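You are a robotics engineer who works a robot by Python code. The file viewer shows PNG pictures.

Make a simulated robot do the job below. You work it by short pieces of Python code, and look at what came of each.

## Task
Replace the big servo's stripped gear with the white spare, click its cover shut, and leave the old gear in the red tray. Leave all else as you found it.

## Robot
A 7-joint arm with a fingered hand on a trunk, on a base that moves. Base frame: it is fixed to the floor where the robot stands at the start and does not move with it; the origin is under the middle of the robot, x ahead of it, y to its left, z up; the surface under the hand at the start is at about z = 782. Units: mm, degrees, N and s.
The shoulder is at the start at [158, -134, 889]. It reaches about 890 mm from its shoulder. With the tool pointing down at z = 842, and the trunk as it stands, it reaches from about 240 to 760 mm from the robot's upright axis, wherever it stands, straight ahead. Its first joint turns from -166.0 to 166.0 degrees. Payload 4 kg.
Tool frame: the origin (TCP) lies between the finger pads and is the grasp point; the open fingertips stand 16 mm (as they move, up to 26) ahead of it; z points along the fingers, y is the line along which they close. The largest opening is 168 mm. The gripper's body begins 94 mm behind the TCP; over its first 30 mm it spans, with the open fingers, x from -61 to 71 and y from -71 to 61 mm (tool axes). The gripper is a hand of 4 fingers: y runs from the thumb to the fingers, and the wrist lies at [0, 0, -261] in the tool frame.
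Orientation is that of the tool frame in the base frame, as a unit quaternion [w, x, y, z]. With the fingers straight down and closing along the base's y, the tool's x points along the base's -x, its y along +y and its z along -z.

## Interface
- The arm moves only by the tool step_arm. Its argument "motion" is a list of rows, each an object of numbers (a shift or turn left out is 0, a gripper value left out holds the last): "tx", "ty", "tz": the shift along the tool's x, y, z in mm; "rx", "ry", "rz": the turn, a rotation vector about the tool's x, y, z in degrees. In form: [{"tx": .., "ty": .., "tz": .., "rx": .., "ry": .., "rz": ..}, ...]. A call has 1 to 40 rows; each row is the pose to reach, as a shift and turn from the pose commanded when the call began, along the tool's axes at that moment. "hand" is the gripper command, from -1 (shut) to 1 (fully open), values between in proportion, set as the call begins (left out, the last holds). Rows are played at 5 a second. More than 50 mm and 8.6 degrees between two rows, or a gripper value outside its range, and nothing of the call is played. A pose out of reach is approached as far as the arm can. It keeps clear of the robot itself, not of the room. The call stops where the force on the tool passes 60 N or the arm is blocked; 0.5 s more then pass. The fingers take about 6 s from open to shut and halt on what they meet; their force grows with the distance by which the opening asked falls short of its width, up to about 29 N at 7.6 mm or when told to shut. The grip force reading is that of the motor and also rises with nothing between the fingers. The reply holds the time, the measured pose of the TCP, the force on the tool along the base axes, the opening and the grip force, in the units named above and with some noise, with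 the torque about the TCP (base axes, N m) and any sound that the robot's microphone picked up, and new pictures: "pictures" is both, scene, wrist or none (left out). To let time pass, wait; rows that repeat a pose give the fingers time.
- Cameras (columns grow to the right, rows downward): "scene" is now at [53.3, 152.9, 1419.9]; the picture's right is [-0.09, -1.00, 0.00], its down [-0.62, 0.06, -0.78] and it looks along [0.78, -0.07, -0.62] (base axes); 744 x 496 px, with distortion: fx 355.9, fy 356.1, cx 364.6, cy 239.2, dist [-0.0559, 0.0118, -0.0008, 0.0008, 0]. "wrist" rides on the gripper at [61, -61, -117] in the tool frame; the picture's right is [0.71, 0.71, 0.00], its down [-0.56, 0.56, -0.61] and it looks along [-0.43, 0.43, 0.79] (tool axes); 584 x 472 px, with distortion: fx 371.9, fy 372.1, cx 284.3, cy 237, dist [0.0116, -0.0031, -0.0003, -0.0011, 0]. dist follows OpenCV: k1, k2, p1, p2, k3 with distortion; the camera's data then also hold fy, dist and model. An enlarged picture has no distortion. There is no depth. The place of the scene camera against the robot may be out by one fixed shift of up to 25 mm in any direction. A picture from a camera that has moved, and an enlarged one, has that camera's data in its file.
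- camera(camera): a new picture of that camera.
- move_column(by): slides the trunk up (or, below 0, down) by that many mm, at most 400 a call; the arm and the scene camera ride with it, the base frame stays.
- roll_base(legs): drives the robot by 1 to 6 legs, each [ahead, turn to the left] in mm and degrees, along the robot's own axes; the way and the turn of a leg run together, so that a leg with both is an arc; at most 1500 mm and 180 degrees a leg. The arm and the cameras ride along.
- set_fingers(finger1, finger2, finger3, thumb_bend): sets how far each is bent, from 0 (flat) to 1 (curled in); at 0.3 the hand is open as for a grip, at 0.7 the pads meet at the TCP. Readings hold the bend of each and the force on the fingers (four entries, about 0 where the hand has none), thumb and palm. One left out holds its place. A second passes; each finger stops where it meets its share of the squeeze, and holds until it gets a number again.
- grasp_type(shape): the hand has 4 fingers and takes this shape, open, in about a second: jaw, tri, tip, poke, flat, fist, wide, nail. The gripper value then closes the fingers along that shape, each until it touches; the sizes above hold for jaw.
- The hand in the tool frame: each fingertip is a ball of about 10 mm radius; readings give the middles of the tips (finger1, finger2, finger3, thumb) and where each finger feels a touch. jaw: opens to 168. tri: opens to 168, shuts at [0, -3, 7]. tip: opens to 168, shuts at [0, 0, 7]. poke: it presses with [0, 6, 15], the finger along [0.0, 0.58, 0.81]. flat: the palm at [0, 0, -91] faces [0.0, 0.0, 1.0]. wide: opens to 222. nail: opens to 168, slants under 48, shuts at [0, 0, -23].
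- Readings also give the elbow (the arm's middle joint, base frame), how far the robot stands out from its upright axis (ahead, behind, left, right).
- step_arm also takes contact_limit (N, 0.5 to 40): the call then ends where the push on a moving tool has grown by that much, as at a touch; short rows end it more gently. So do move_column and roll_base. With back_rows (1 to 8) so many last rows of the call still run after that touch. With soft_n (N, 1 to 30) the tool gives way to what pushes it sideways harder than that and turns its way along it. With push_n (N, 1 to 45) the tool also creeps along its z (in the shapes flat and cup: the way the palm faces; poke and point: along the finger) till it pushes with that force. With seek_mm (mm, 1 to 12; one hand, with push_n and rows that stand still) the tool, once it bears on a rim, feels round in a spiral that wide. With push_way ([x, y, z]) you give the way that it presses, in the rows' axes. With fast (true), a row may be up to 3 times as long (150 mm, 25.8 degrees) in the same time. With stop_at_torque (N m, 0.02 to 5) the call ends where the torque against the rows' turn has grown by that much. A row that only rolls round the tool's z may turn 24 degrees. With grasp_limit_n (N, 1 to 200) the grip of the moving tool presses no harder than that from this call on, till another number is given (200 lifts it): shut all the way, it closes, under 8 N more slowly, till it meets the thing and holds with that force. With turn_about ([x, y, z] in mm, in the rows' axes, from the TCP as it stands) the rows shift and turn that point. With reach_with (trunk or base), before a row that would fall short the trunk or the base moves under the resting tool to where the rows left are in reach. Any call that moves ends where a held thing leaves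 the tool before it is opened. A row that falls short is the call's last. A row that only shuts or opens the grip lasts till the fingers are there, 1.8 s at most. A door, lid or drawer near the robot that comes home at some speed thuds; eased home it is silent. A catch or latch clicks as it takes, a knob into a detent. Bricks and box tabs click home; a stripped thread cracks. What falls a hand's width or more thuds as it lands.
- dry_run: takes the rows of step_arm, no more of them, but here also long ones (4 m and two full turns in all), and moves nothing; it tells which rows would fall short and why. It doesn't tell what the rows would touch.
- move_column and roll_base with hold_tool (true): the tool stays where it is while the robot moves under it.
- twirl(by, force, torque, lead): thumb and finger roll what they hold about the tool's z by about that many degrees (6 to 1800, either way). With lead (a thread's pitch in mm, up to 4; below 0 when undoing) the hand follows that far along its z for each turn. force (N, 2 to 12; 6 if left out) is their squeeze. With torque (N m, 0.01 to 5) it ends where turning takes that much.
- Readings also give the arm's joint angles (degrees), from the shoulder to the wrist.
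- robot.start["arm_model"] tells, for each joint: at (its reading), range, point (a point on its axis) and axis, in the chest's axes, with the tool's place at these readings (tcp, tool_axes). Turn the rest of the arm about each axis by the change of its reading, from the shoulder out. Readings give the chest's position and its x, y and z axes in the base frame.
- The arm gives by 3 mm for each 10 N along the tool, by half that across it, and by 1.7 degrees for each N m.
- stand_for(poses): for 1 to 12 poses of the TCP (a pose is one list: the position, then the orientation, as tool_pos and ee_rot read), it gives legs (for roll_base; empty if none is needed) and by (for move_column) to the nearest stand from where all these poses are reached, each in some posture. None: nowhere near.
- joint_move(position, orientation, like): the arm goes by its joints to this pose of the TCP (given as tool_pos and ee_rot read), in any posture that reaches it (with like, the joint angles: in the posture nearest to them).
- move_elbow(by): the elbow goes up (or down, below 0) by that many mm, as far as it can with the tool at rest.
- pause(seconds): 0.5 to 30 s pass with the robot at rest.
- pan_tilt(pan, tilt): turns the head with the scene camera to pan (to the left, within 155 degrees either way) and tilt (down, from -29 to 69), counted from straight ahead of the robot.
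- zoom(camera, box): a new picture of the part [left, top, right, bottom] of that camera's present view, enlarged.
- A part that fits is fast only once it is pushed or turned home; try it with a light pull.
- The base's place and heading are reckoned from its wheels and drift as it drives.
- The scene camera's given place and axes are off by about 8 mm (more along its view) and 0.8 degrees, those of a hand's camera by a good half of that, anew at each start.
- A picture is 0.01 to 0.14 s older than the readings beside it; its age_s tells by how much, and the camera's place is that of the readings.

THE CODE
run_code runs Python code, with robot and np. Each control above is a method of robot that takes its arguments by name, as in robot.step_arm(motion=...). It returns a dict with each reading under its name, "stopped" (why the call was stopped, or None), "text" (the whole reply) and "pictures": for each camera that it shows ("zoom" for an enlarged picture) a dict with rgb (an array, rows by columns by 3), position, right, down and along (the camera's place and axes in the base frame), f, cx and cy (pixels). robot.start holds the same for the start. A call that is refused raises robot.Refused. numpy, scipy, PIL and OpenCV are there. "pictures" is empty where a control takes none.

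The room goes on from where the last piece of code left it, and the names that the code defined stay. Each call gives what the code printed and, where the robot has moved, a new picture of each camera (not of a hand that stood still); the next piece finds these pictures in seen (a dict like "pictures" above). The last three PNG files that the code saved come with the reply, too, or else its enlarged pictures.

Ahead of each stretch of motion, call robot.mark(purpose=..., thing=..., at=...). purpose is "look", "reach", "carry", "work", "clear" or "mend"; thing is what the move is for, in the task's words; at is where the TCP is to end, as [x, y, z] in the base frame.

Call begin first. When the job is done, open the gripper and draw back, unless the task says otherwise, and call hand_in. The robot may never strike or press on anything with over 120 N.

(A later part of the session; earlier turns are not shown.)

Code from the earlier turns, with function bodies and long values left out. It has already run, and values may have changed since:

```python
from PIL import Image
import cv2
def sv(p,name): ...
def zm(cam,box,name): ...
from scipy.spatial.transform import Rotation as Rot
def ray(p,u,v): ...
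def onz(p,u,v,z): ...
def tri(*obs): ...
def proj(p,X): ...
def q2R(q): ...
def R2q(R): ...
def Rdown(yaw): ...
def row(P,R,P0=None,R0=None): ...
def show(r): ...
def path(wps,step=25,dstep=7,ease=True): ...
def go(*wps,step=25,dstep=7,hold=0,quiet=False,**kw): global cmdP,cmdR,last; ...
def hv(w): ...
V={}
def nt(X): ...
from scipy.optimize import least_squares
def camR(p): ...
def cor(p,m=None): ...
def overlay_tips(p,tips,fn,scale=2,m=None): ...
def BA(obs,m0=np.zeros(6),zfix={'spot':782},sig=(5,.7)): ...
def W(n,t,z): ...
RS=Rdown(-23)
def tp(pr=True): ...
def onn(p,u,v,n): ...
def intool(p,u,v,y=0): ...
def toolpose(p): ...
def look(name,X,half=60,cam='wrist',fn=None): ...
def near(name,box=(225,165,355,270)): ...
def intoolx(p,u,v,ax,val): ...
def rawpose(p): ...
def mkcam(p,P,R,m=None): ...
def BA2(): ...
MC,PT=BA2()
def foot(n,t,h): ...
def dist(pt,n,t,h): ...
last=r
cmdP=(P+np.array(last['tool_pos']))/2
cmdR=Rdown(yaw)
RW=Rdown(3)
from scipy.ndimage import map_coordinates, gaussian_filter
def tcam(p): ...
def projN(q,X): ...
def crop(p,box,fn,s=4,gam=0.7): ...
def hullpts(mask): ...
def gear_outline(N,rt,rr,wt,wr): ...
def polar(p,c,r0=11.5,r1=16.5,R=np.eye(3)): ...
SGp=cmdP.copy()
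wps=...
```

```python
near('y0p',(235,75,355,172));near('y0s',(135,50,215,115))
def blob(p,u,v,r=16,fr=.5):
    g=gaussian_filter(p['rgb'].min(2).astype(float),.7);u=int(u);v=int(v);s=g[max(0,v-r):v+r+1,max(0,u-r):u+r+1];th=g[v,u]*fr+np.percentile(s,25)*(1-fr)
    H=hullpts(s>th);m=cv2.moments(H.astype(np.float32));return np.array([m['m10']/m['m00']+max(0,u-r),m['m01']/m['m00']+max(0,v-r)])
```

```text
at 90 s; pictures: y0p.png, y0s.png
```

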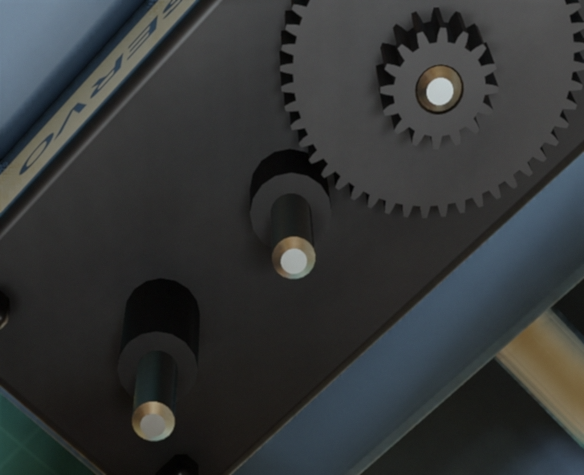

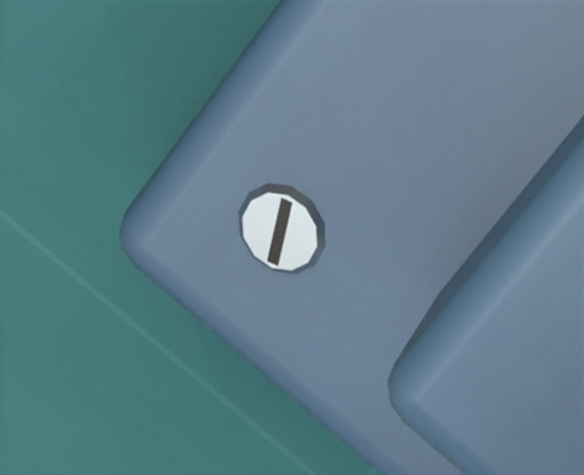

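```python
def locate(ob,yaw0=0,syaw=3,z0=None,sz=0.7):
    Pr,Rr=rawpose(V[ob[0][0]])
    def pose(x): return x[:3],Rot.from_rotvec(np.radians([x[4],x[5],x[3]])).as_matrix()@Rr
    def res(x):
        P,R=pose(x);r=[]
        for v,k,uv in ob:
            c=mkcam(V[v],P,R);r+=list((proj(c,PT[k])-uv)/c['f']*np.linalg.norm(PT[k]-c['position'])/(0.08 if k.startswith('pin') else .3))
        r+=[(x[3]-yaw0)/syaw,x[4]/.1,x[5]/.1]
        if z0 is not None: r.append((x[2]-z0)/sz)
        return np.array(r)
    s=least_squares(res,np.r_[Pr,yaw0,0,0]);P,R=pose(s.x)
    print('TCP in servo frame',nt(P),'dyaw',round(s.x[3],2),'hand yaw',round(np.degrees(np.arctan2(R[1,1],R[0,1])),2),'sd',np.sqrt(np.diag(np.linalg.inv(s.jac.T@s.jac)))[:4],'res',np.round(s.fun,1),'raw',nt(Pr))
    return P,R
ob=[('y0p','pin1',blob(V['y0p'],439,92)),('y0p','pin2',blob(V['y0p'],293,261)),('y0p','pin3',(152.5,426)),('y0s','scrR',(279.5,232))];print(ob)
Pv,Rv=locate(ob);Pv,Rv=locate(ob,z0=908.9)
Pb,Rb=locate([('b1','pin1',(433,124.5)),('b1','pin2',(292,280)),('b1','pin3',(156,431.5))],0,.1,875)
print('pin2 in tool at old grasp',Rb.T@(PT['pin2']-Pb))
for z in (9.5,10,10.5,11): print(intoolx(V['y0g'],296,288.5,2,z))
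c1=Rv.T@(PT['pin1']-Pv);hw=intoolx(V['y0g'],296,288.5,2,10.2)
Image.fromarray(np.vstack([polar(V['y0p'],c1+[0,0,.2],1.5,6.5),polar(V['y0g'],hw+[0,0,7]),polar(V['y0g'],hw,1.5,6.5)])).save('a.png')
```

```text
[('y0p', 'pin1', array([439.69,  90.9 ])), ('y0p', 'pin2', array([294.29, 261.75])), ('y0p', 'pin3', (152.5, 426)), ('y0s', 'scrR', (279.5, 232))]
TCP in servo frame [514.52 -23.67 907.23] dyaw 0.25 hand yaw -22.79 sd [0.12 0.16 0.4  0.14] res [ 0.8  0.6 -0.6 -0.3  0.1 -0.7 -1.2  1.4  0.1 -0.7  0.3] raw [519.63 -23.25 908.87]
TCP in servo frame [514.4  -23.77 907.63] dyaw 0.26 hand yaw -22.78 sd [0.12 0.14 0.34 0.14] res [ 0.3  1.1 -0.6 -0.4  0.5 -1.2 -0.8  1.4  0.1 -0.8  0.1 -1.8] raw [519.63 -23.25 908.87]
TCP in servo frame [494.58 -47.44 874.39] dyaw 0.04 hand yaw -22.97 sd [0.1  0.22 0.33 0.09] res [-0.5 -0.4 -0.1  0.7  0.6 -0.3  0.4 -0.1  0.2 -0.9] raw [494.86 -47.77 874.96]
pin2 in tool at old grasp [ 0.56  0.38 10.26]
[0.55 0.92 9.5 ]
[ 0.3   1.18 10.  ]
[ 0.06  1.44 10.5 ]
[-0.19  1.7  11.  ]
at 90 s; pictures: a.png
```

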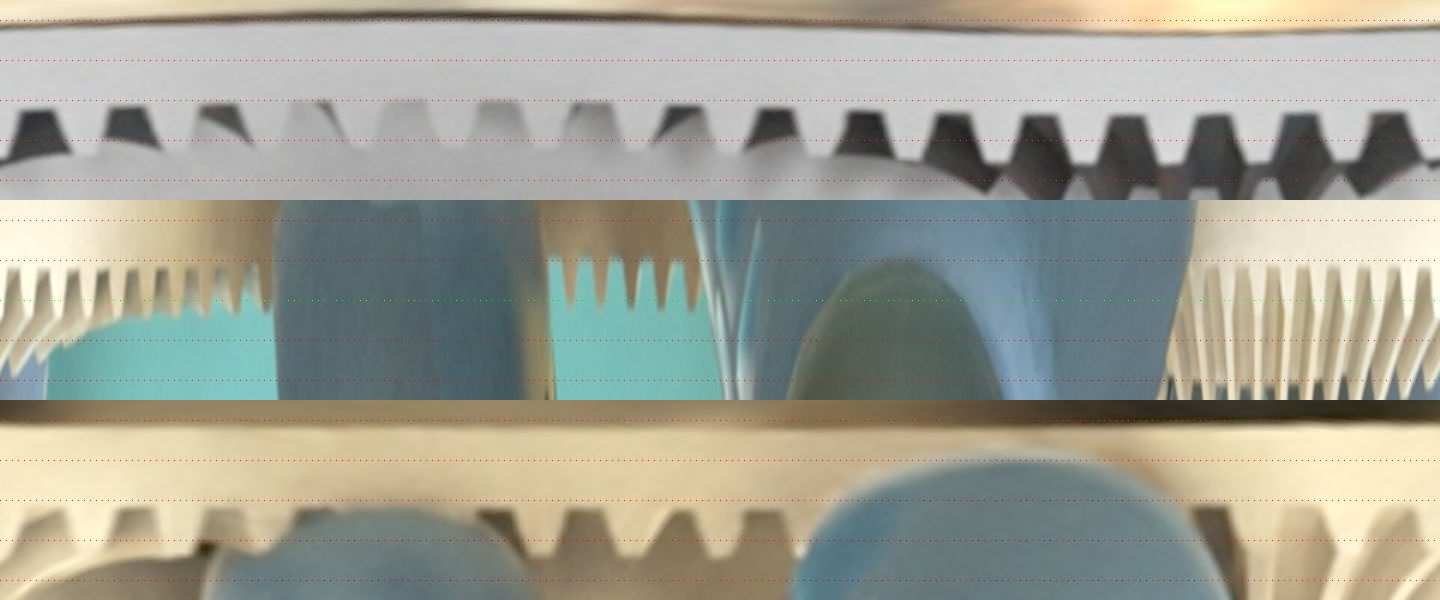

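```python
RI=Rdown(-20)
go((W(501,-45,904),RI),(W(499.6,-47,898),RI),(W(499.6,-47,893),RI),step=7,hold=2);tp()
near('y1',(235,130,355,227));near('y1g');V['y1f']=robot.camera(camera='wrist')['pictures']['wrist']
look('s13',W(503,-60,866),30,'scene')
```

```text
t 92.1 pos [478.8, -151.9, 891.2] rot [-0.09 -0.07 -0.2 ] F [0.3, 0.3, -0.4] M [-0.02, 0.02, -0.01] w 6.0 g 10.0 ff [0.0, 9.6, 0.0, 0.1, 9.5, 0.2] stop None
  tips [[97.6, -0.1, 4.8], [0.2, 13.9, 7.3], [-98.3, -0.5, 4.6], [-0.2, -12.5, 6.8]] cmd [ 478.25 -151.95  893.  ]
  > mean force: [-0.03, -0.01, 0.22]
  > touch: [-, [0.1, 15.0, 18.5], -, [3.0, -13.7, 17.7]]
  > joints allow a turn about the tool's z of: [110.0, -240.0]
  camTCP nt [502.11 -47.2  889.97] read nt [500.09 -47.26 891.2 ] cmd nt [499.6 -47.  893. ] rot err (tool) [-0.09 -0.07  0.25]
at 92 s; pictures: scene, wrist, y1.png, y1g.png, s13.png
```

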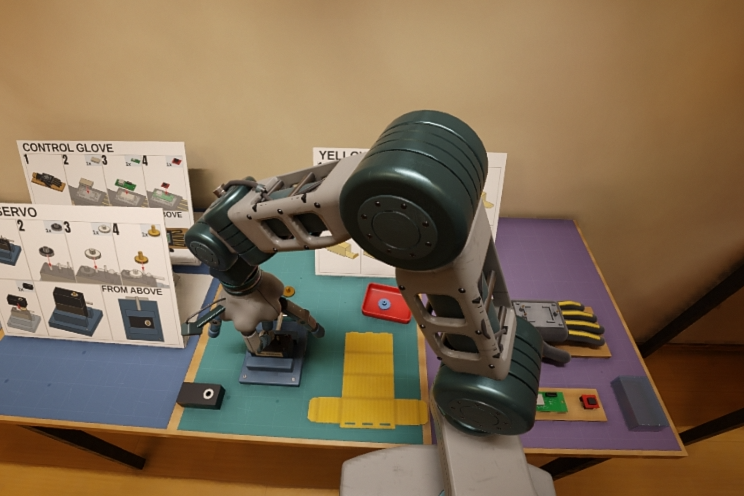

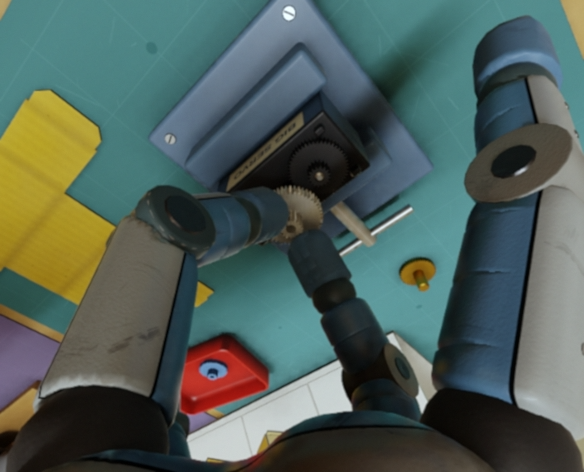

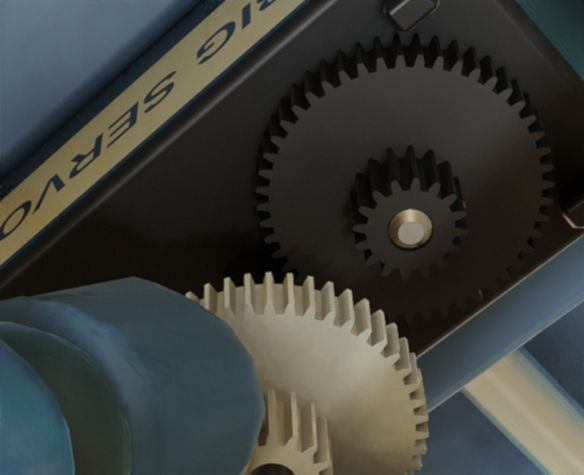

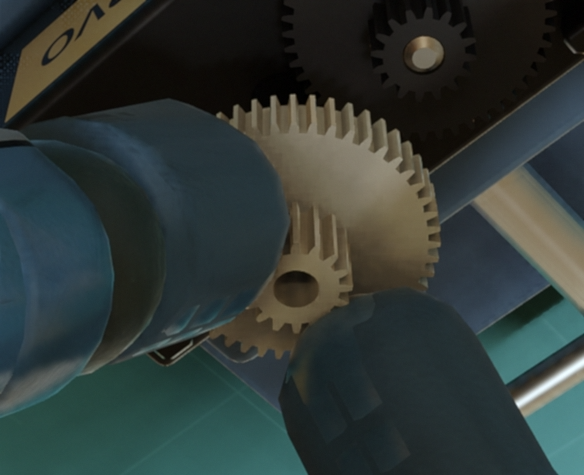

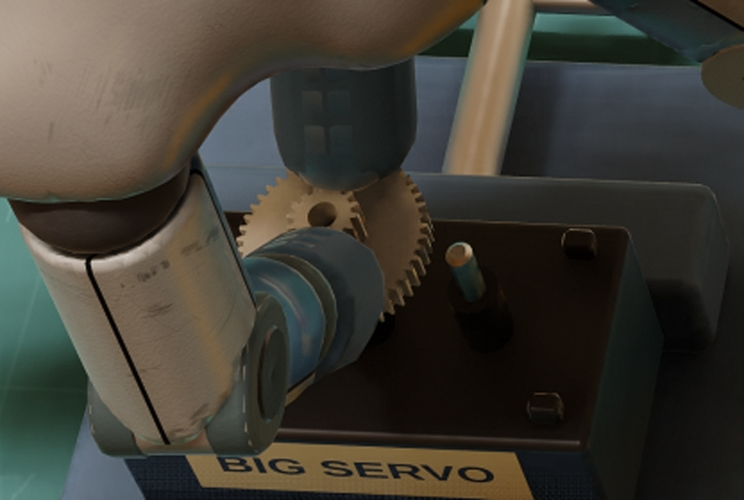

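```python
def screw(name,k,P=None,R=None,uv=None):
    u,v=uv;u=int(np.clip(u,50,534));v=int(np.clip(v,40,432))
    z=robot.zoom(camera='wrist',box=[u-50,v-40,u+50,v+40])['pictures']['zoom'];V[name]=z
    uu=(uv[0]+.5-(u-50))*z['f']/371.9;vv=(uv[1]+.5-(v-40))*z['f']/371.9
    g=gaussian_filter(z['rgb'][...,0].astype(float),1);r=62;u0=int(max(0,uu-r));v0=int(max(0,vv-r));s=g[v0:int(vv+r),u0:int(uu+r)]
    th=(np.percentile(s,92)+np.percentile(s,30))/2;ys,xs=np.nonzero(s>th);H=cv2.convexHull(np.c_[xs,ys].astype(np.float32));m=cv2.moments(H)
    c=np.array([m['m10']/m['m00']+u0,m['m01']/m['m00']+v0]);print(k,c,'dia px',2*np.sqrt(m['m00']/np.pi));return (name,k,c)
ob=[('y1','pin1',(410,231.5)),screw('y1L','scrL',uv=(289,13)),screw('y1R','scrR',uv=(169.5,139))]
Pv,Rv=locate(ob,0.25,.3)
def shiftcam(p,k,uv):
    o,d=ray(p,*uv);X=PT[k];q=dict(p);q['position']=X-d*((X-o)@d);return q
H,e=tri((mkcam(V['y1g'],Pv,Rv),296,288.5),(shiftcam(V['s13'],'pin3',(458,252)),322,214))
print('hole',nt(H),e,'in tool',Rv.T@(H-Pv),'pin2',nt(PT['pin2']))
print('by model',nt(Pv+Rv@[.45,1,9.7]))
crop(V['s13'],(280,180,500,300),'a.png',5)
```

```text
scrL [291.76  81.56] dia px 74.92896484344155
scrR [296.75 237.92] dia px 55.81771372930768
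TCP in servo frame [494.52 -48.   889.89] dyaw 0.44 hand yaw -19.81 sd [0.18 0.22 0.48 0.15] res [ 0.1 -0.2  0.1  0.3 -0.5  0.6  0.6 -0.4  0.2] raw [502.11 -47.2  889.97]
hole [495.48 -48.65 880.57] [0.13, 0.13] in tool [0.61 0.98 9.32] pin2 [494.94 -48.03 864.12]
by model [495.51 -48.49 880.19]
at 92 s; pictures: a.png
```

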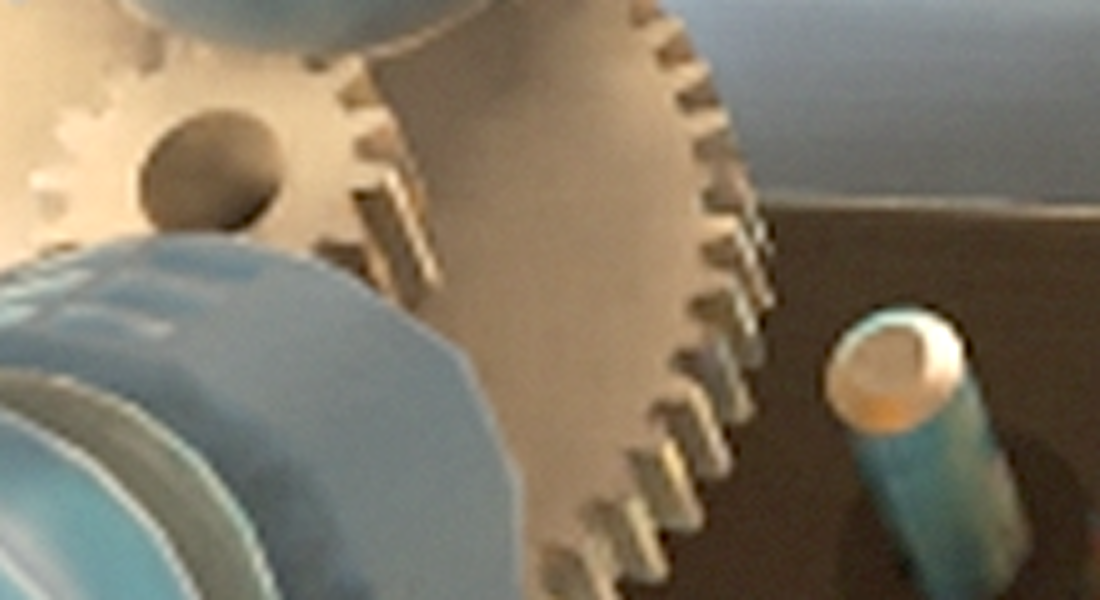

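```python
robot.mark(purpose='work',thing="white spare gear",at=list(W(499,-46.4,875)))
A=cmdP+W(-.55,.6,-1.2);B=cmdP+W(-.55,.6,-19.5)
go((A,RI),(B,RI),step=1.4,contact_limit=2.5,hold=1);tp();print(nt(B))
near('y2');look('s14',W(503,-60,866),30,'scene')
```

```text
t 95.7 pos [478.5, -151.7, 874.5] rot [-0.09 -0.07 -0.2 ] F [0.2, -0.3, -0.4] M [0.0, -0.02, 0.01] w 6.0 g 9.8 ff [0.0, 9.9, 0.1, 0.0, 9.7, 0.0] stop stopped in row 15: the force on the tool changed by as much as was asked; the commanded pose now lies on the row's line, as far along as the tool got
  tips [[97.6, -0.1, 4.8], [0.2, 13.9, 7.3], [-98.3, -0.5, 4.6], [-0.2, -12.5, 6.8]] cmd [ 478.5 -151.7  874.5]
  > touch: [-, [0.5, 14.8, 18.0], -, [3.1, -12.9, 18.5]]
  > joints allow a turn about the tool's z of: [110.0, -240.0]
  > stopped in row 15: the force on the tool changed by as much as was asked; the commanded pose now lies on the row's line, as far along as the tool got
  camTCP nt [499.78 -46.58 874.79] read nt [499.74 -47.32 874.5 ] cmd nt [499.74 -47.32 874.5 ] rot err (tool) [-0.09 -0.08  0.31]
[499.05 -46.4  873.5 ]
at 96 s; pictures: scene, wrist, y2.png, s14.png
```

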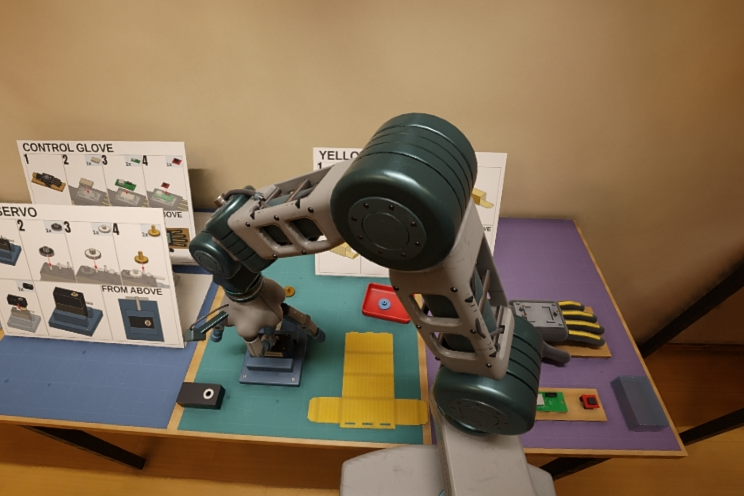

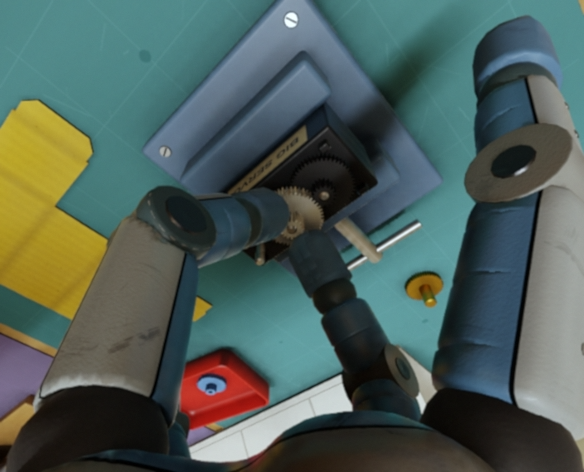

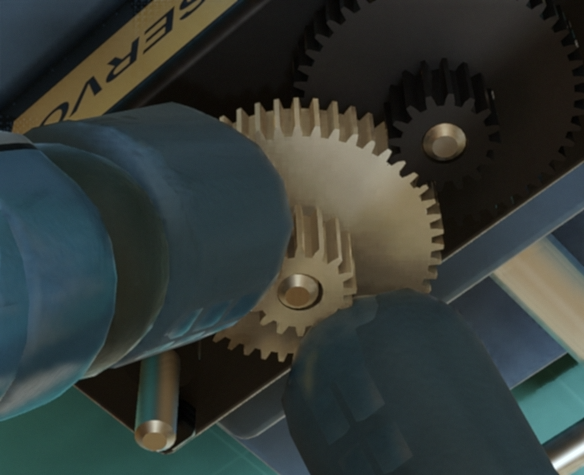

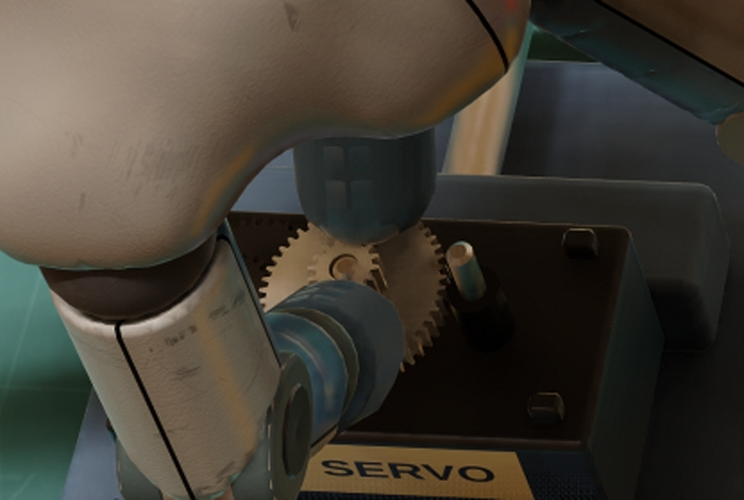

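```python
Pv,Rv=locate([('y2','pin1',(444.5,144.5)),('y2','pin2',(297.5,294.5)),('y2','pin3',(153.5,438.5))],.35,.2)
cmdP=np.array([B[0],B[1],874.8])
robot.mark(purpose='clear',thing="white spare gear",at=list(cmdP+[0,0,30]))
go((cmdP+[0,0,1],RI),hand=hv(24),hold=2);tp()
near('y3')
robot.mark(purpose='reach',thing="brass output gear",at=list(W(657.5,-48.5,803)))
go((cmdP+[0,0,22],RI),(W(530,-40,912),Rdown(-22)),step=14,hold=1);tp()
look('y4',W(500,-42,864),70)
```

```text
TCP in servo frame [493.51 -47.79 873.57] dyaw 0.4 hand yaw -19.91 sd [0.13 0.24 0.37 0.14] res [ 0.2  0.1 -0.7 -0.5  0.5  0.4  0.3 -0.   0.1] raw [499.78 -46.58 874.79]
t 97.0 pos [477.9, -152.5, 875.4] rot [-0.09 -0.07 -0.2 ] F [0.1, -0.3, 0.0] M [0.01, 0.04, -0.01] w 24.7 g 0.0 ff [0.0, 0.0, 0.0, 0.0, 0.0, 0.0] stop None
  tips [[124.6, 0.3, -13.4], [-0.1, 22.2, 7.1], [-124.4, 0.6, -11.7], [-0.4, -21.5, 6.4]] cmd [ 477.51 -152.28  875.8 ]
  > mean force: [0.09, -0.11, 0.21]
  > joints allow a turn about the tool's z of: [110.0, -240.0]
  camTCP nt [499.08 -47.91 873.91] read nt [499.5  -46.35 875.4 ] cmd nt [499.05 -46.4  875.8 ] rot err (tool) [-0.05 -0.15  0.16]
t 98.7 pos [505.0, -170.4, 910.6] rot [ 0.03  0.16 -0.02] F [-0.4, -0.4, -0.4] M [0.02, 0.0, 0.0] w 24.7 g 0.1 ff [0.0, 0.1, 0.1, 0.1, 0.0, 0.1] stop None
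  tips [[124.6, 0.3, -13.4], [-0.1, 22.2, 7.1], [-124.4, 0.6, -11.7], [-0.4, -21.5, 6.4]] cmd [ 503.5  -170.27  912.  ]
  > joints allow a turn about the tool's z of: [110.0, -230.0]
  camTCP nt [530.46 -41.12 911.16] read nt [531.44 -40.47 910.6 ] cmd nt [530. -40. 912.] rot err (tool) [ 0.18 -0.14  0.14]
at 99 s; pictures: scene, wrist, y3.png, y4.png
```

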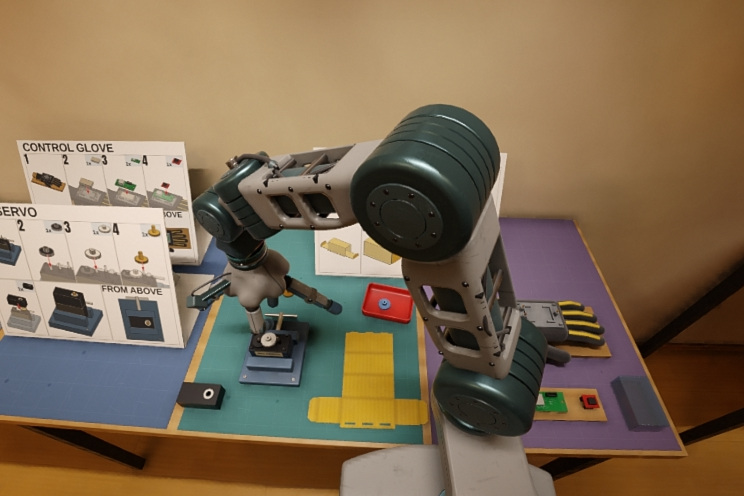

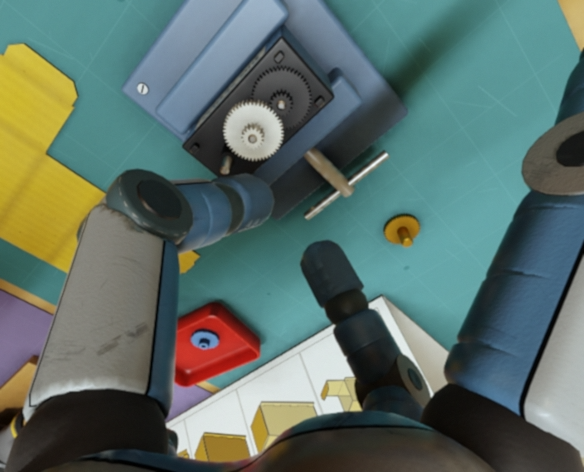

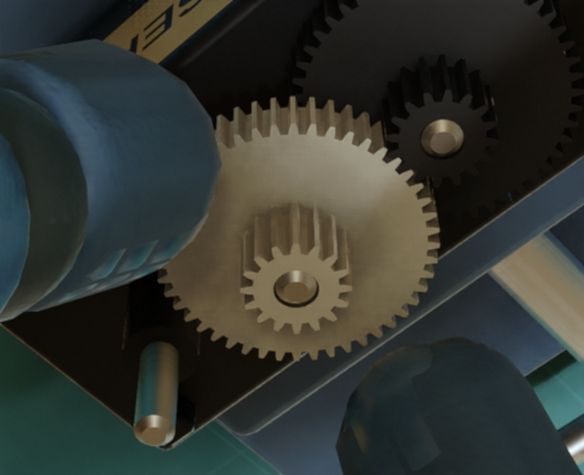

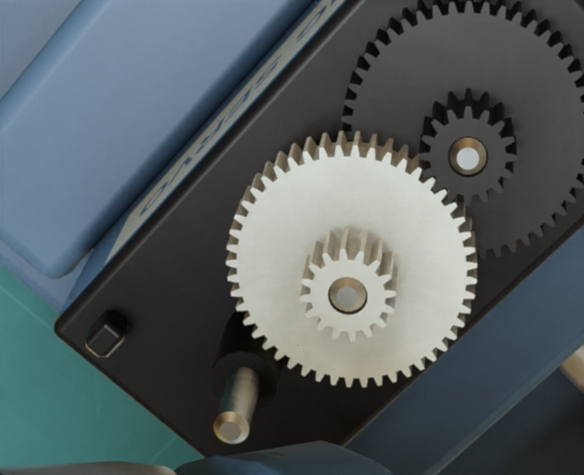

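```python
Pv,Rv=locate([('y4','pin1',(467.5,158.5)),('y4','pin2',(348,297)),('y4','pin3',(229,432))],.35,.2)
c2=Rv.T@(PT['pin2']-Pv);d3=Rv.T@(PT['pin3']-PT['pin2']);print('dir to pin3',np.degrees(np.arctan2(d3[1],d3[0]))%360)
pol1=polar(V['y4'],c2+[0,0,.3],1.5,6.5)
RG=Rdown(-23.3);GR=W(657.3,-48.3,803.3)
go((W(620,-47,900),RG),(GR+[0,0,55],RG),(GR+[0,0,18],RG),step=18,hold=2);tp()
near('z0',(225,135,355,240))
```

```text
TCP in servo frame [524.98 -42.02 908.66] dyaw 0.32 hand yaw -21.82 sd [0.1  0.21 0.45 0.13] res [ 0.9 -0.2 -1.7  0.5  0.8 -0.4 -0.2  0.1 -0.1] raw [530.46 -41.12 911.16]
dir to pin3 181.14358880230404
t 101.6 pos [626.2, -213.8, 821.4] rot [-0.32  0.07 -0.21] F [0.6, -0.2, 0.3] M [-0.01, 0.03, -0.03] w 24.7 g 0.1 ff [0.1, 0.0, 0.1, 0.0, 0.0, 0.0] stop None
  tips [[124.6, 0.3, -13.4], [-0.1, 22.2, 7.1], [-124.4, 0.6, -11.7], [-0.4, -21.5, 6.4]] cmd [ 623.92 -212.37  821.3 ]
  > mean force: [-0.25, -0.12, -0.07]
  > joints allow a turn about the tool's z of: [130.0, -220.0]
  camTCP nt [659.21 -47.45 820.36] read nt [659.96 -47.87 821.4 ] cmd nt [657.3 -48.3 821.3] rot err (tool) [-0.1  -0.33  0.27]
at 102 s; pictures: scene, wrist, z0.png
```

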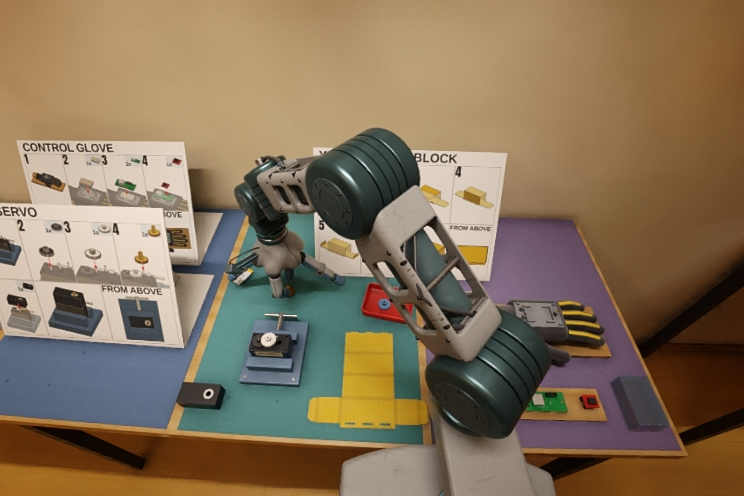

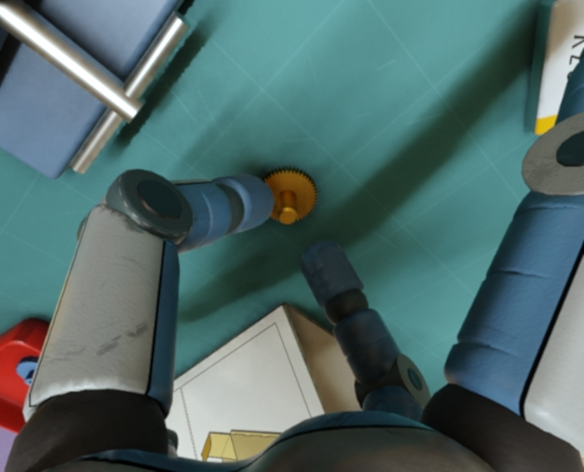

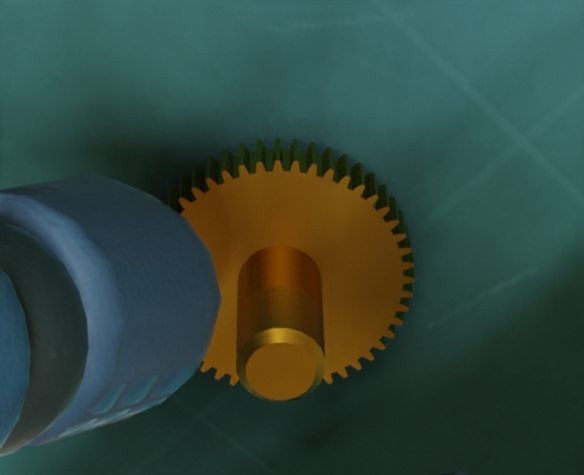

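```python
c=intoolx(V['z0'],280,372,2,16.6);print(c,intoolx(V['g2'],295,362,2,-1),intoolx(V['g4'],288.5,349,2,1))
d=c-np.array([0,0.7,-1.0]);d[2]=17.5
go((cmdP+cmdR.apply([d[0],d[1],6]),RG),(cmdP+cmdR.apply(d),RG),step=4,contact_limit=4,hold=1);tp()
near('z1')
```

```text
[ 0.3 -0.9 16.6] [-0.08  1.21 -1.  ] [-0.52  0.85  1.  ]
t 103.2 pos [622.7, -211.5, 804.9] rot [-0.32  0.07 -0.21] F [0.2, 0.6, -0.4] M [0.01, 0.01, -0.01] w 24.7 g 0.0 ff [0.1, 0.1, 0.1, 0.0, 0.0, 0.0] stop None
  tips [[124.6, 0.3, -13.4], [-0.1, 22.2, 7.1], [-124.4, 0.6, -11.7], [-0.4, -21.5, 6.4]] cmd [ 622.57 -211.46  803.8 ]
  > joints allow a turn about the tool's z of: [130.0, -220.0]
  camTCP nt [656.27 -47.76 802.24] read nt [655.84 -48.62 804.9 ] cmd nt [655.7 -48.6 803.8] rot err (tool) [-0.14 -0.36  0.21]
at 103 s; pictures: scene, wrist, z1.png
```

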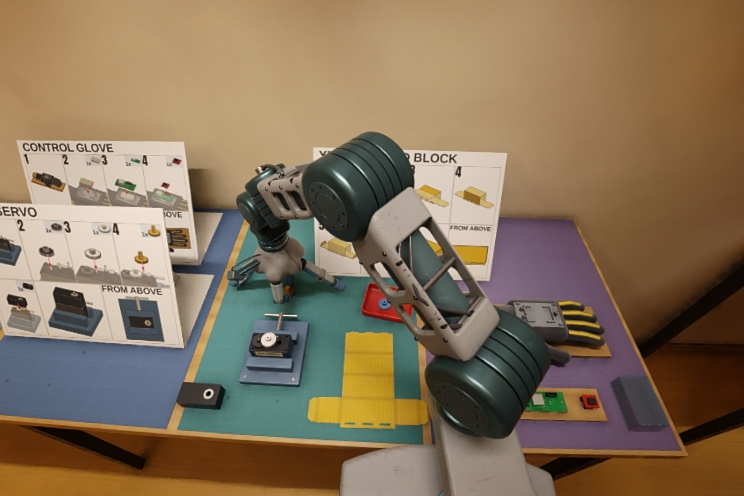

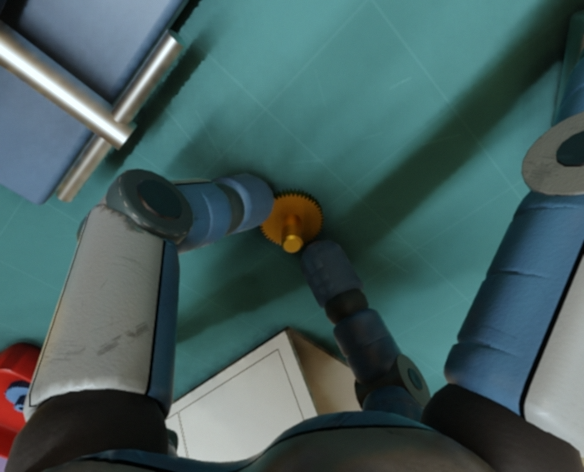

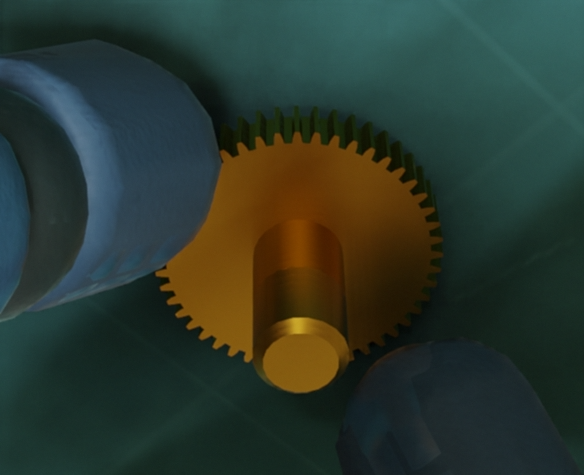

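```python
GRp=cmdP+cmdR.apply([.3,.4,0])
go((GRp,RG),hand=-1,grasp_limit_n=12,hold=8);tp()
near('z2')
robot.mark(purpose='carry',thing="brass output gear",at=list(W(499.5,-28.3,880)))
if min(last['finger forces'][1],last['finger forces'][4])>8:
    go((GRp+[0,0,55],RG),(W(620,-44,902),RG),(W(535,-30,915),RG),step=20,hold=1);tp()
    near('z3')
```

```text
t 106.0 pos [622.6, -211.5, 805.1] rot [-0.32  0.07 -0.21] F [-0.1, 0.0, 0.2] M [0.0, -0.02, 0.01] w 7.4 g 11.4 ff [0.0, 11.5, 0.0, 0.0, 11.8, 0.1] stop None
  tips [[98.5, 0.0, 5.5], [0.5, 15.1, 6.9], [-108.4, 0.1, -0.1], [0.3, -11.8, 7.8]] cmd [ 623.05 -211.35  803.8 ]
  > mean force: [-0.06, 0.21, 0.06]
  > touch: [-, [0.7, 14.7, 17.3], -, [0.9, -12.2, 16.8]]
  > joints allow a turn about the tool's z of: [130.0, -220.0]
  camTCP nt [656.26 -47.65 802.35] read nt [655.75 -48.58 805.1 ] cmd nt [656.1 -48.9 803.8] rot err (tool) [-0.16 -0.35  0.22]
t 108.6 pos [503.3, -179.5, 914.2] rot [-0.25 -0.03 -0.21] F [-0.9, -0.4, 0.8] M [-0.01, -0.02, 0.01] w 7.5 g 12.0 ff [0.1, 11.4, 0.1, 0.0, 11.6, 0.0] stop None
  tips [[98.5, 0.0, 5.5], [0.5, 15.1, 6.9], [-108.4, 0.1, -0.1], [0.3, -11.8, 7.8]] cmd [ 504.19 -181.43  915.  ]
  > touch: [-, [1.0, 16.7, 17.6], -, [2.1, -11.6, 17.7]]
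  > joints allow a turn about the tool's z of: [110.0, -230.0]
  camTCP nt [535.4  -31.72 913.03] read nt [533.43 -31.42 914.2 ] cmd nt [535. -30. 915.] rot err (tool) [-0.19 -0.21  0.18]
at 109 s; pictures: scene, wrist, z2.png, z3.png
```

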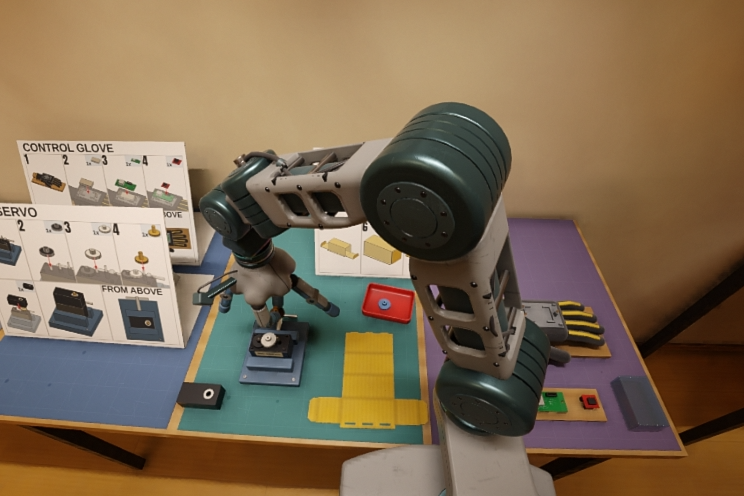

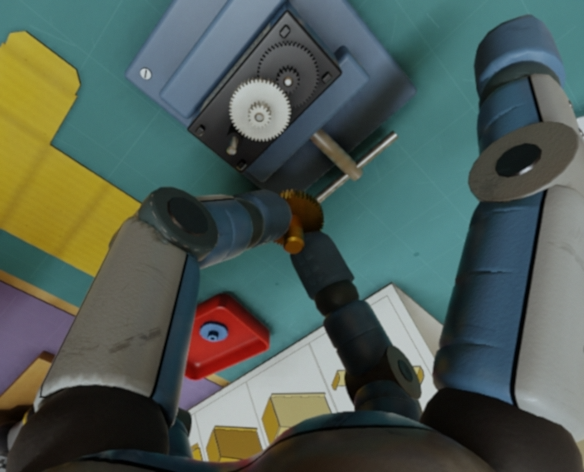

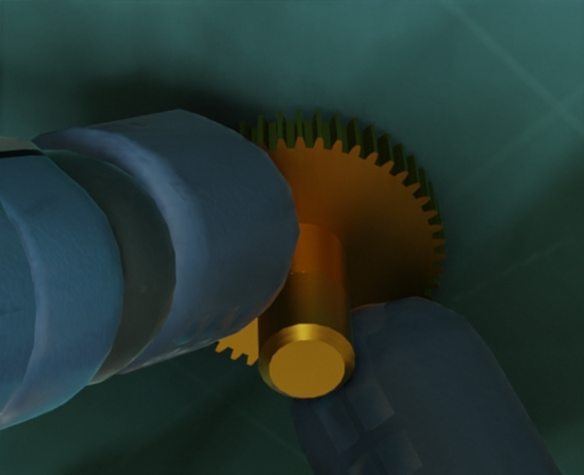

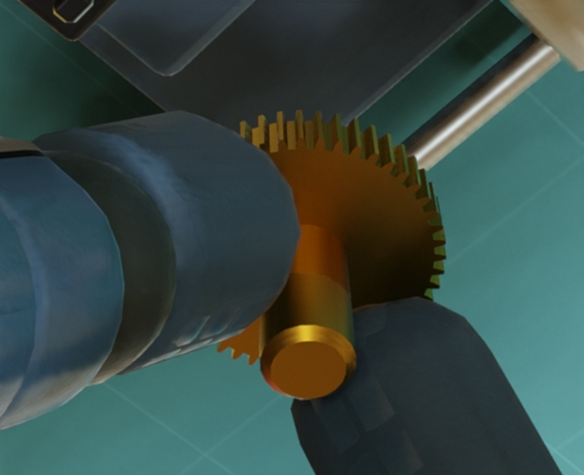

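```python
gs=intoolx(V['z3'],308,370,2,-1);print(gs)
near('z3p',(200,60,320,157))
Image.fromarray(np.vstack([pol1,polar(V['z3'],gs+[0,0,17]),polar(V['z2'],gs+[0,0,17])])).save('a.png')
```

```text
[ 0.09  2.72 -1.  ]
at 109 s; pictures: z3p.png, a.png
```

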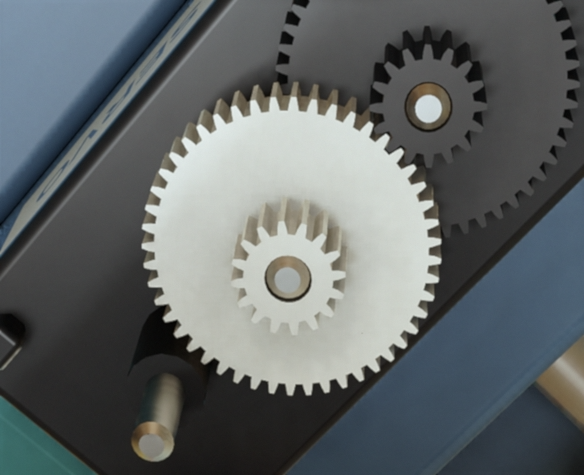

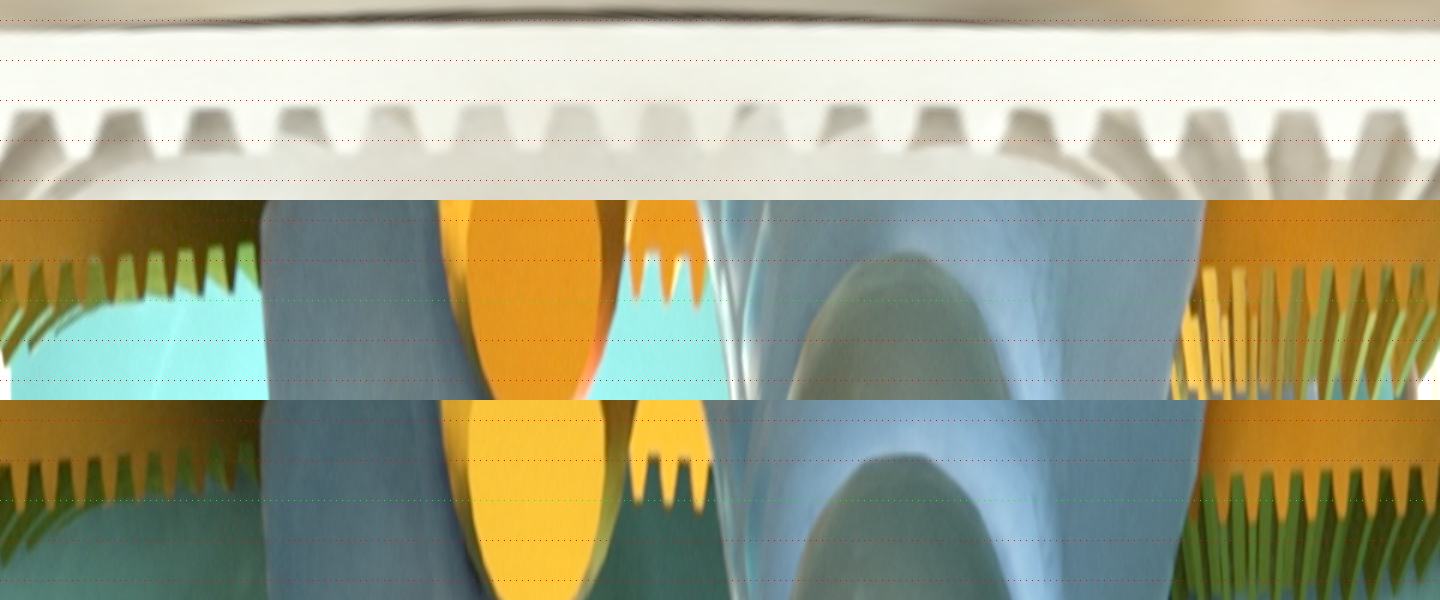

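```python
Pv,Rv=locate([('z3p','pin1',blob(V['z3p'],429,108)),('z3p','pin2',(287.5,279.5)),('z3p','pin3',(151,446.5))],.35,.2)
RJ=Rdown(-21.3)
go((W(503,-28.6,909),RJ),(W(498.6,-28.4,904),RJ),(W(498.6,-28.4,898.5),RJ),step=8,hold=2);tp()
near('z4',(245,110,375,215));near('z4g');V['z4f']=robot.camera(camera='wrist')['pictures']['wrist']
look('s15',W(503,-50,872),30,'scene')
```

```text
TCP in servo frame [528.52 -32.29 911.07] dyaw 0.2 hand yaw -23.29 sd [0.11 0.19 0.45 0.13] res [ 0.6 -0.1 -0.5  0.9 -0.1 -0.7 -0.8  0.1 -0.2] raw [535.4  -31.72 913.03]
t 110.5 pos [470.9, -168.4, 897.6] rot [-0.22  0.12 -0.05] F [-0.1, -0.6, -0.4] M [0.0, 0.03, 0.01] w 7.5 g 12.0 ff [0.0, 11.3, 0.0, 0.0, 11.7, 0.0] stop None
  tips [[98.5, 0.0, 5.5], [0.5, 15.1, 6.9], [-108.4, 0.1, -0.1], [0.3, -11.8, 7.8]] cmd [ 470.06 -168.68  898.5 ]
  > mean force: [0.43, 0.12, -0.12]
  > touch: [-, [0.9, 16.7, 17.0], -, [1.1, -12.2, 17.0]]
  > joints allow a turn about the tool's z of: [110.0, -240.0]
  camTCP nt [500.32 -27.26 896.84] read nt [499.26 -28.98 897.6 ] cmd nt [498.6 -28.4 898.5] rot err (tool) [ 0.01 -0.33  0.15]
at 111 s; pictures: scene, wrist, z4.png, z4g.png, s15.png
```

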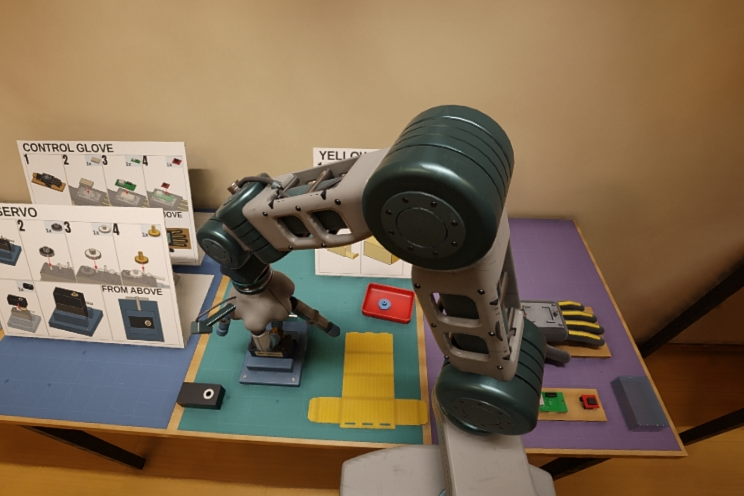

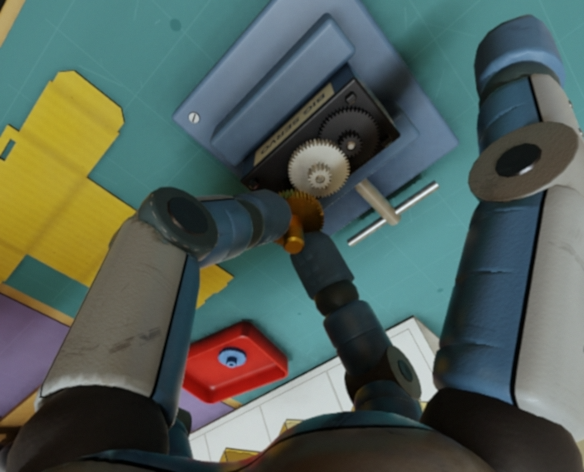

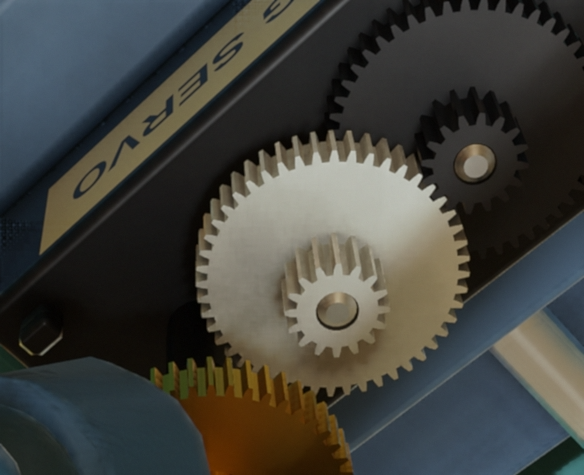

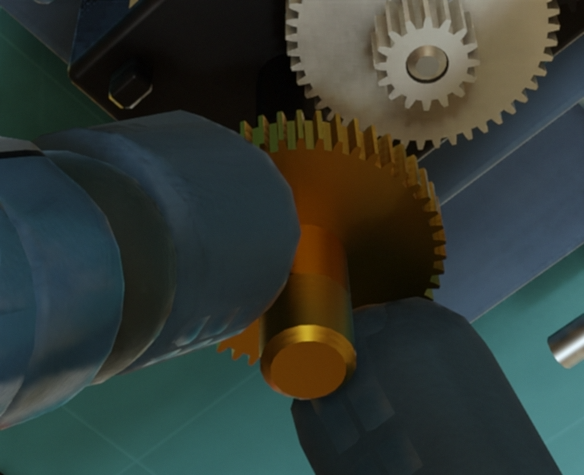

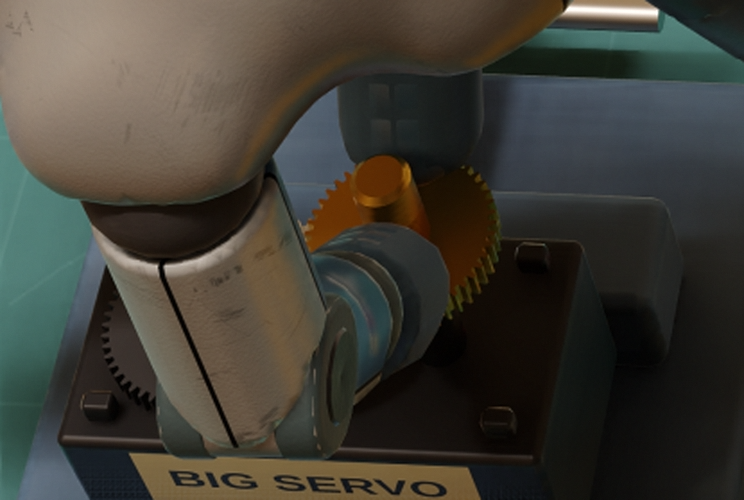

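```python
ob=[('z4','pin1',(475,165)),('z4','pin2',(337,312)),screw('z4R','scrR',uv=(194,118))]
Pv,Rv=locate(ob,.33,.15)
sq=shiftcam(V['s15'],'pin3',(411,265.8))
H,e=tri((mkcam(V['z4g'],Pv,Rv),308,370),(sq,380,178))
ht=Rv.T@(H-Pv);print('shaft top',nt(H),e,'in tool',ht,'pin3',nt(PT['pin3']))
g0s=intoolx(V['g0'],288,365.5,2,-1.7)
# scene view of the wheel, unrolled about the axis
sv_=dict(V['s15'])
def polarW(p,q,c,r0=11.5,r1=16.5):
    rs=np.arange(r0,r1,0.025);th=np.radians(np.arange(0,360,.25));rr,tt=np.meshgrid(rs,th,indexing='ij')
    X=np.c_[(rr*np.cos(tt)).ravel(),(rr*np.sin(tt)).ravel(),np.zeros(rr.size)]@Rv.T+c;uv=projN(q,X)
    im=np.stack([map_coordinates(p['rgb'][...,k].astype(float),uv[:,::-1].T,order=1) for k in range(3)],-1).reshape(*rr.shape,3)
    im=(255*(im/np.percentile(im,99.5)).clip(0,1)**.7).astype(np.uint8)
    for r in np.arange(np.ceil(r0),r1,1): im[int(round((r-r0)/.025)),::6]=(255,0,0) if r!=14 else (0,255,0)
    return im
Image.fromarray(np.vstack([polar(V['g0'],g0s+[0,0,17]),polar(V['z4g'],ht+[0,0,17]),polarW(V['s15'],sq,H-[0,0,17])])).save('a.png')
```

```text
scrR [290.48 236.46] dia px 57.19224064875088
TCP in servo frame [493.27 -29.67 896.31] dyaw 0.34 hand yaw -21.1 sd [0.2  0.23 0.55 0.12] res [ 0.4  0.5 -0.3 -0.7 -0.5  0.7  0.1 -0.3  0.1] raw [500.32 -27.26 896.84]
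shaft top [496.43 -29.41 896.46] [0.06, 0.06] in tool [-0.36  3.15 -0.15] pin3 [494.97 -29.18 870.49]
at 111 s; pictures: a.png
```

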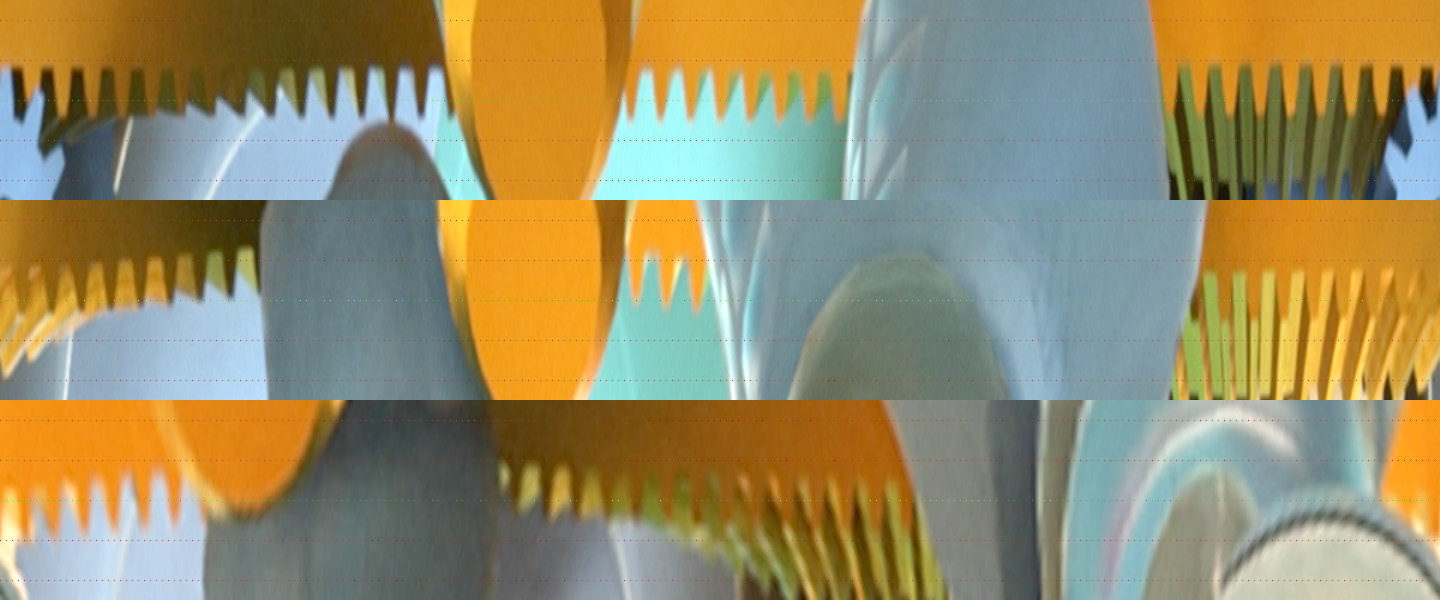

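```python
RK=RJ*Rot.from_rotvec(np.radians([-1.2,0,0]));pb=np.array([0,2.5,22.5])
A=cmdP+RJ.apply(pb)-RK.apply(pb)+W(-.86,.38,-1.2);B=A+[0,0,-18.5]
robot.mark(purpose='work',thing="brass output gear",at=list(B+[0,0,3]))
go((A,RK),(B,RK),step=1.4,contact_limit=2.5,hold=1);tp();print(nt(B))
near('z5');look('s16',W(503,-50,872),30,'scene')
```

```text
t 114.2 pos [470.3, -167.3, 880.6] rot [-0.19 -0.    0.01] F [0.2, 0.2, 0.2] M [-0.02, -0.02, -0.01] w 7.7 g 12.2 ff [0.0, 11.7, 0.0, 0.0, 12.0, 0.0] stop stopped in row 16: the force on the tool changed by as much as was asked; the commanded pose now lies on the row's line, as far along as the tool got
  tips [[98.5, 0.0, 5.5], [0.5, 15.1, 6.9], [-108.4, 0.1, -0.1], [0.3, -11.8, 7.8]] cmd [ 470.3 -167.3  880.6]
  > touch: [-, [1.8, 16.1, 16.7], -, [1.8, -11.9, 16.6]]
  > joints allow a turn about the tool's z of: [110.0, -240.0]
  > stopped in row 16: the force on the tool changed by as much as was asked; the commanded pose now lies on the row's line, as far along as the tool got
  camTCP nt [498.28 -28.23 879.6 ] read nt [498.28 -29.76 880.6 ] cmd nt [498.28 -29.76 880.6 ] rot err (tool) [-0.02 -0.26  0.21]
[497.27 -28.01 878.74]
at 114 s; pictures: scene, wrist, z5.png, s16.png
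```

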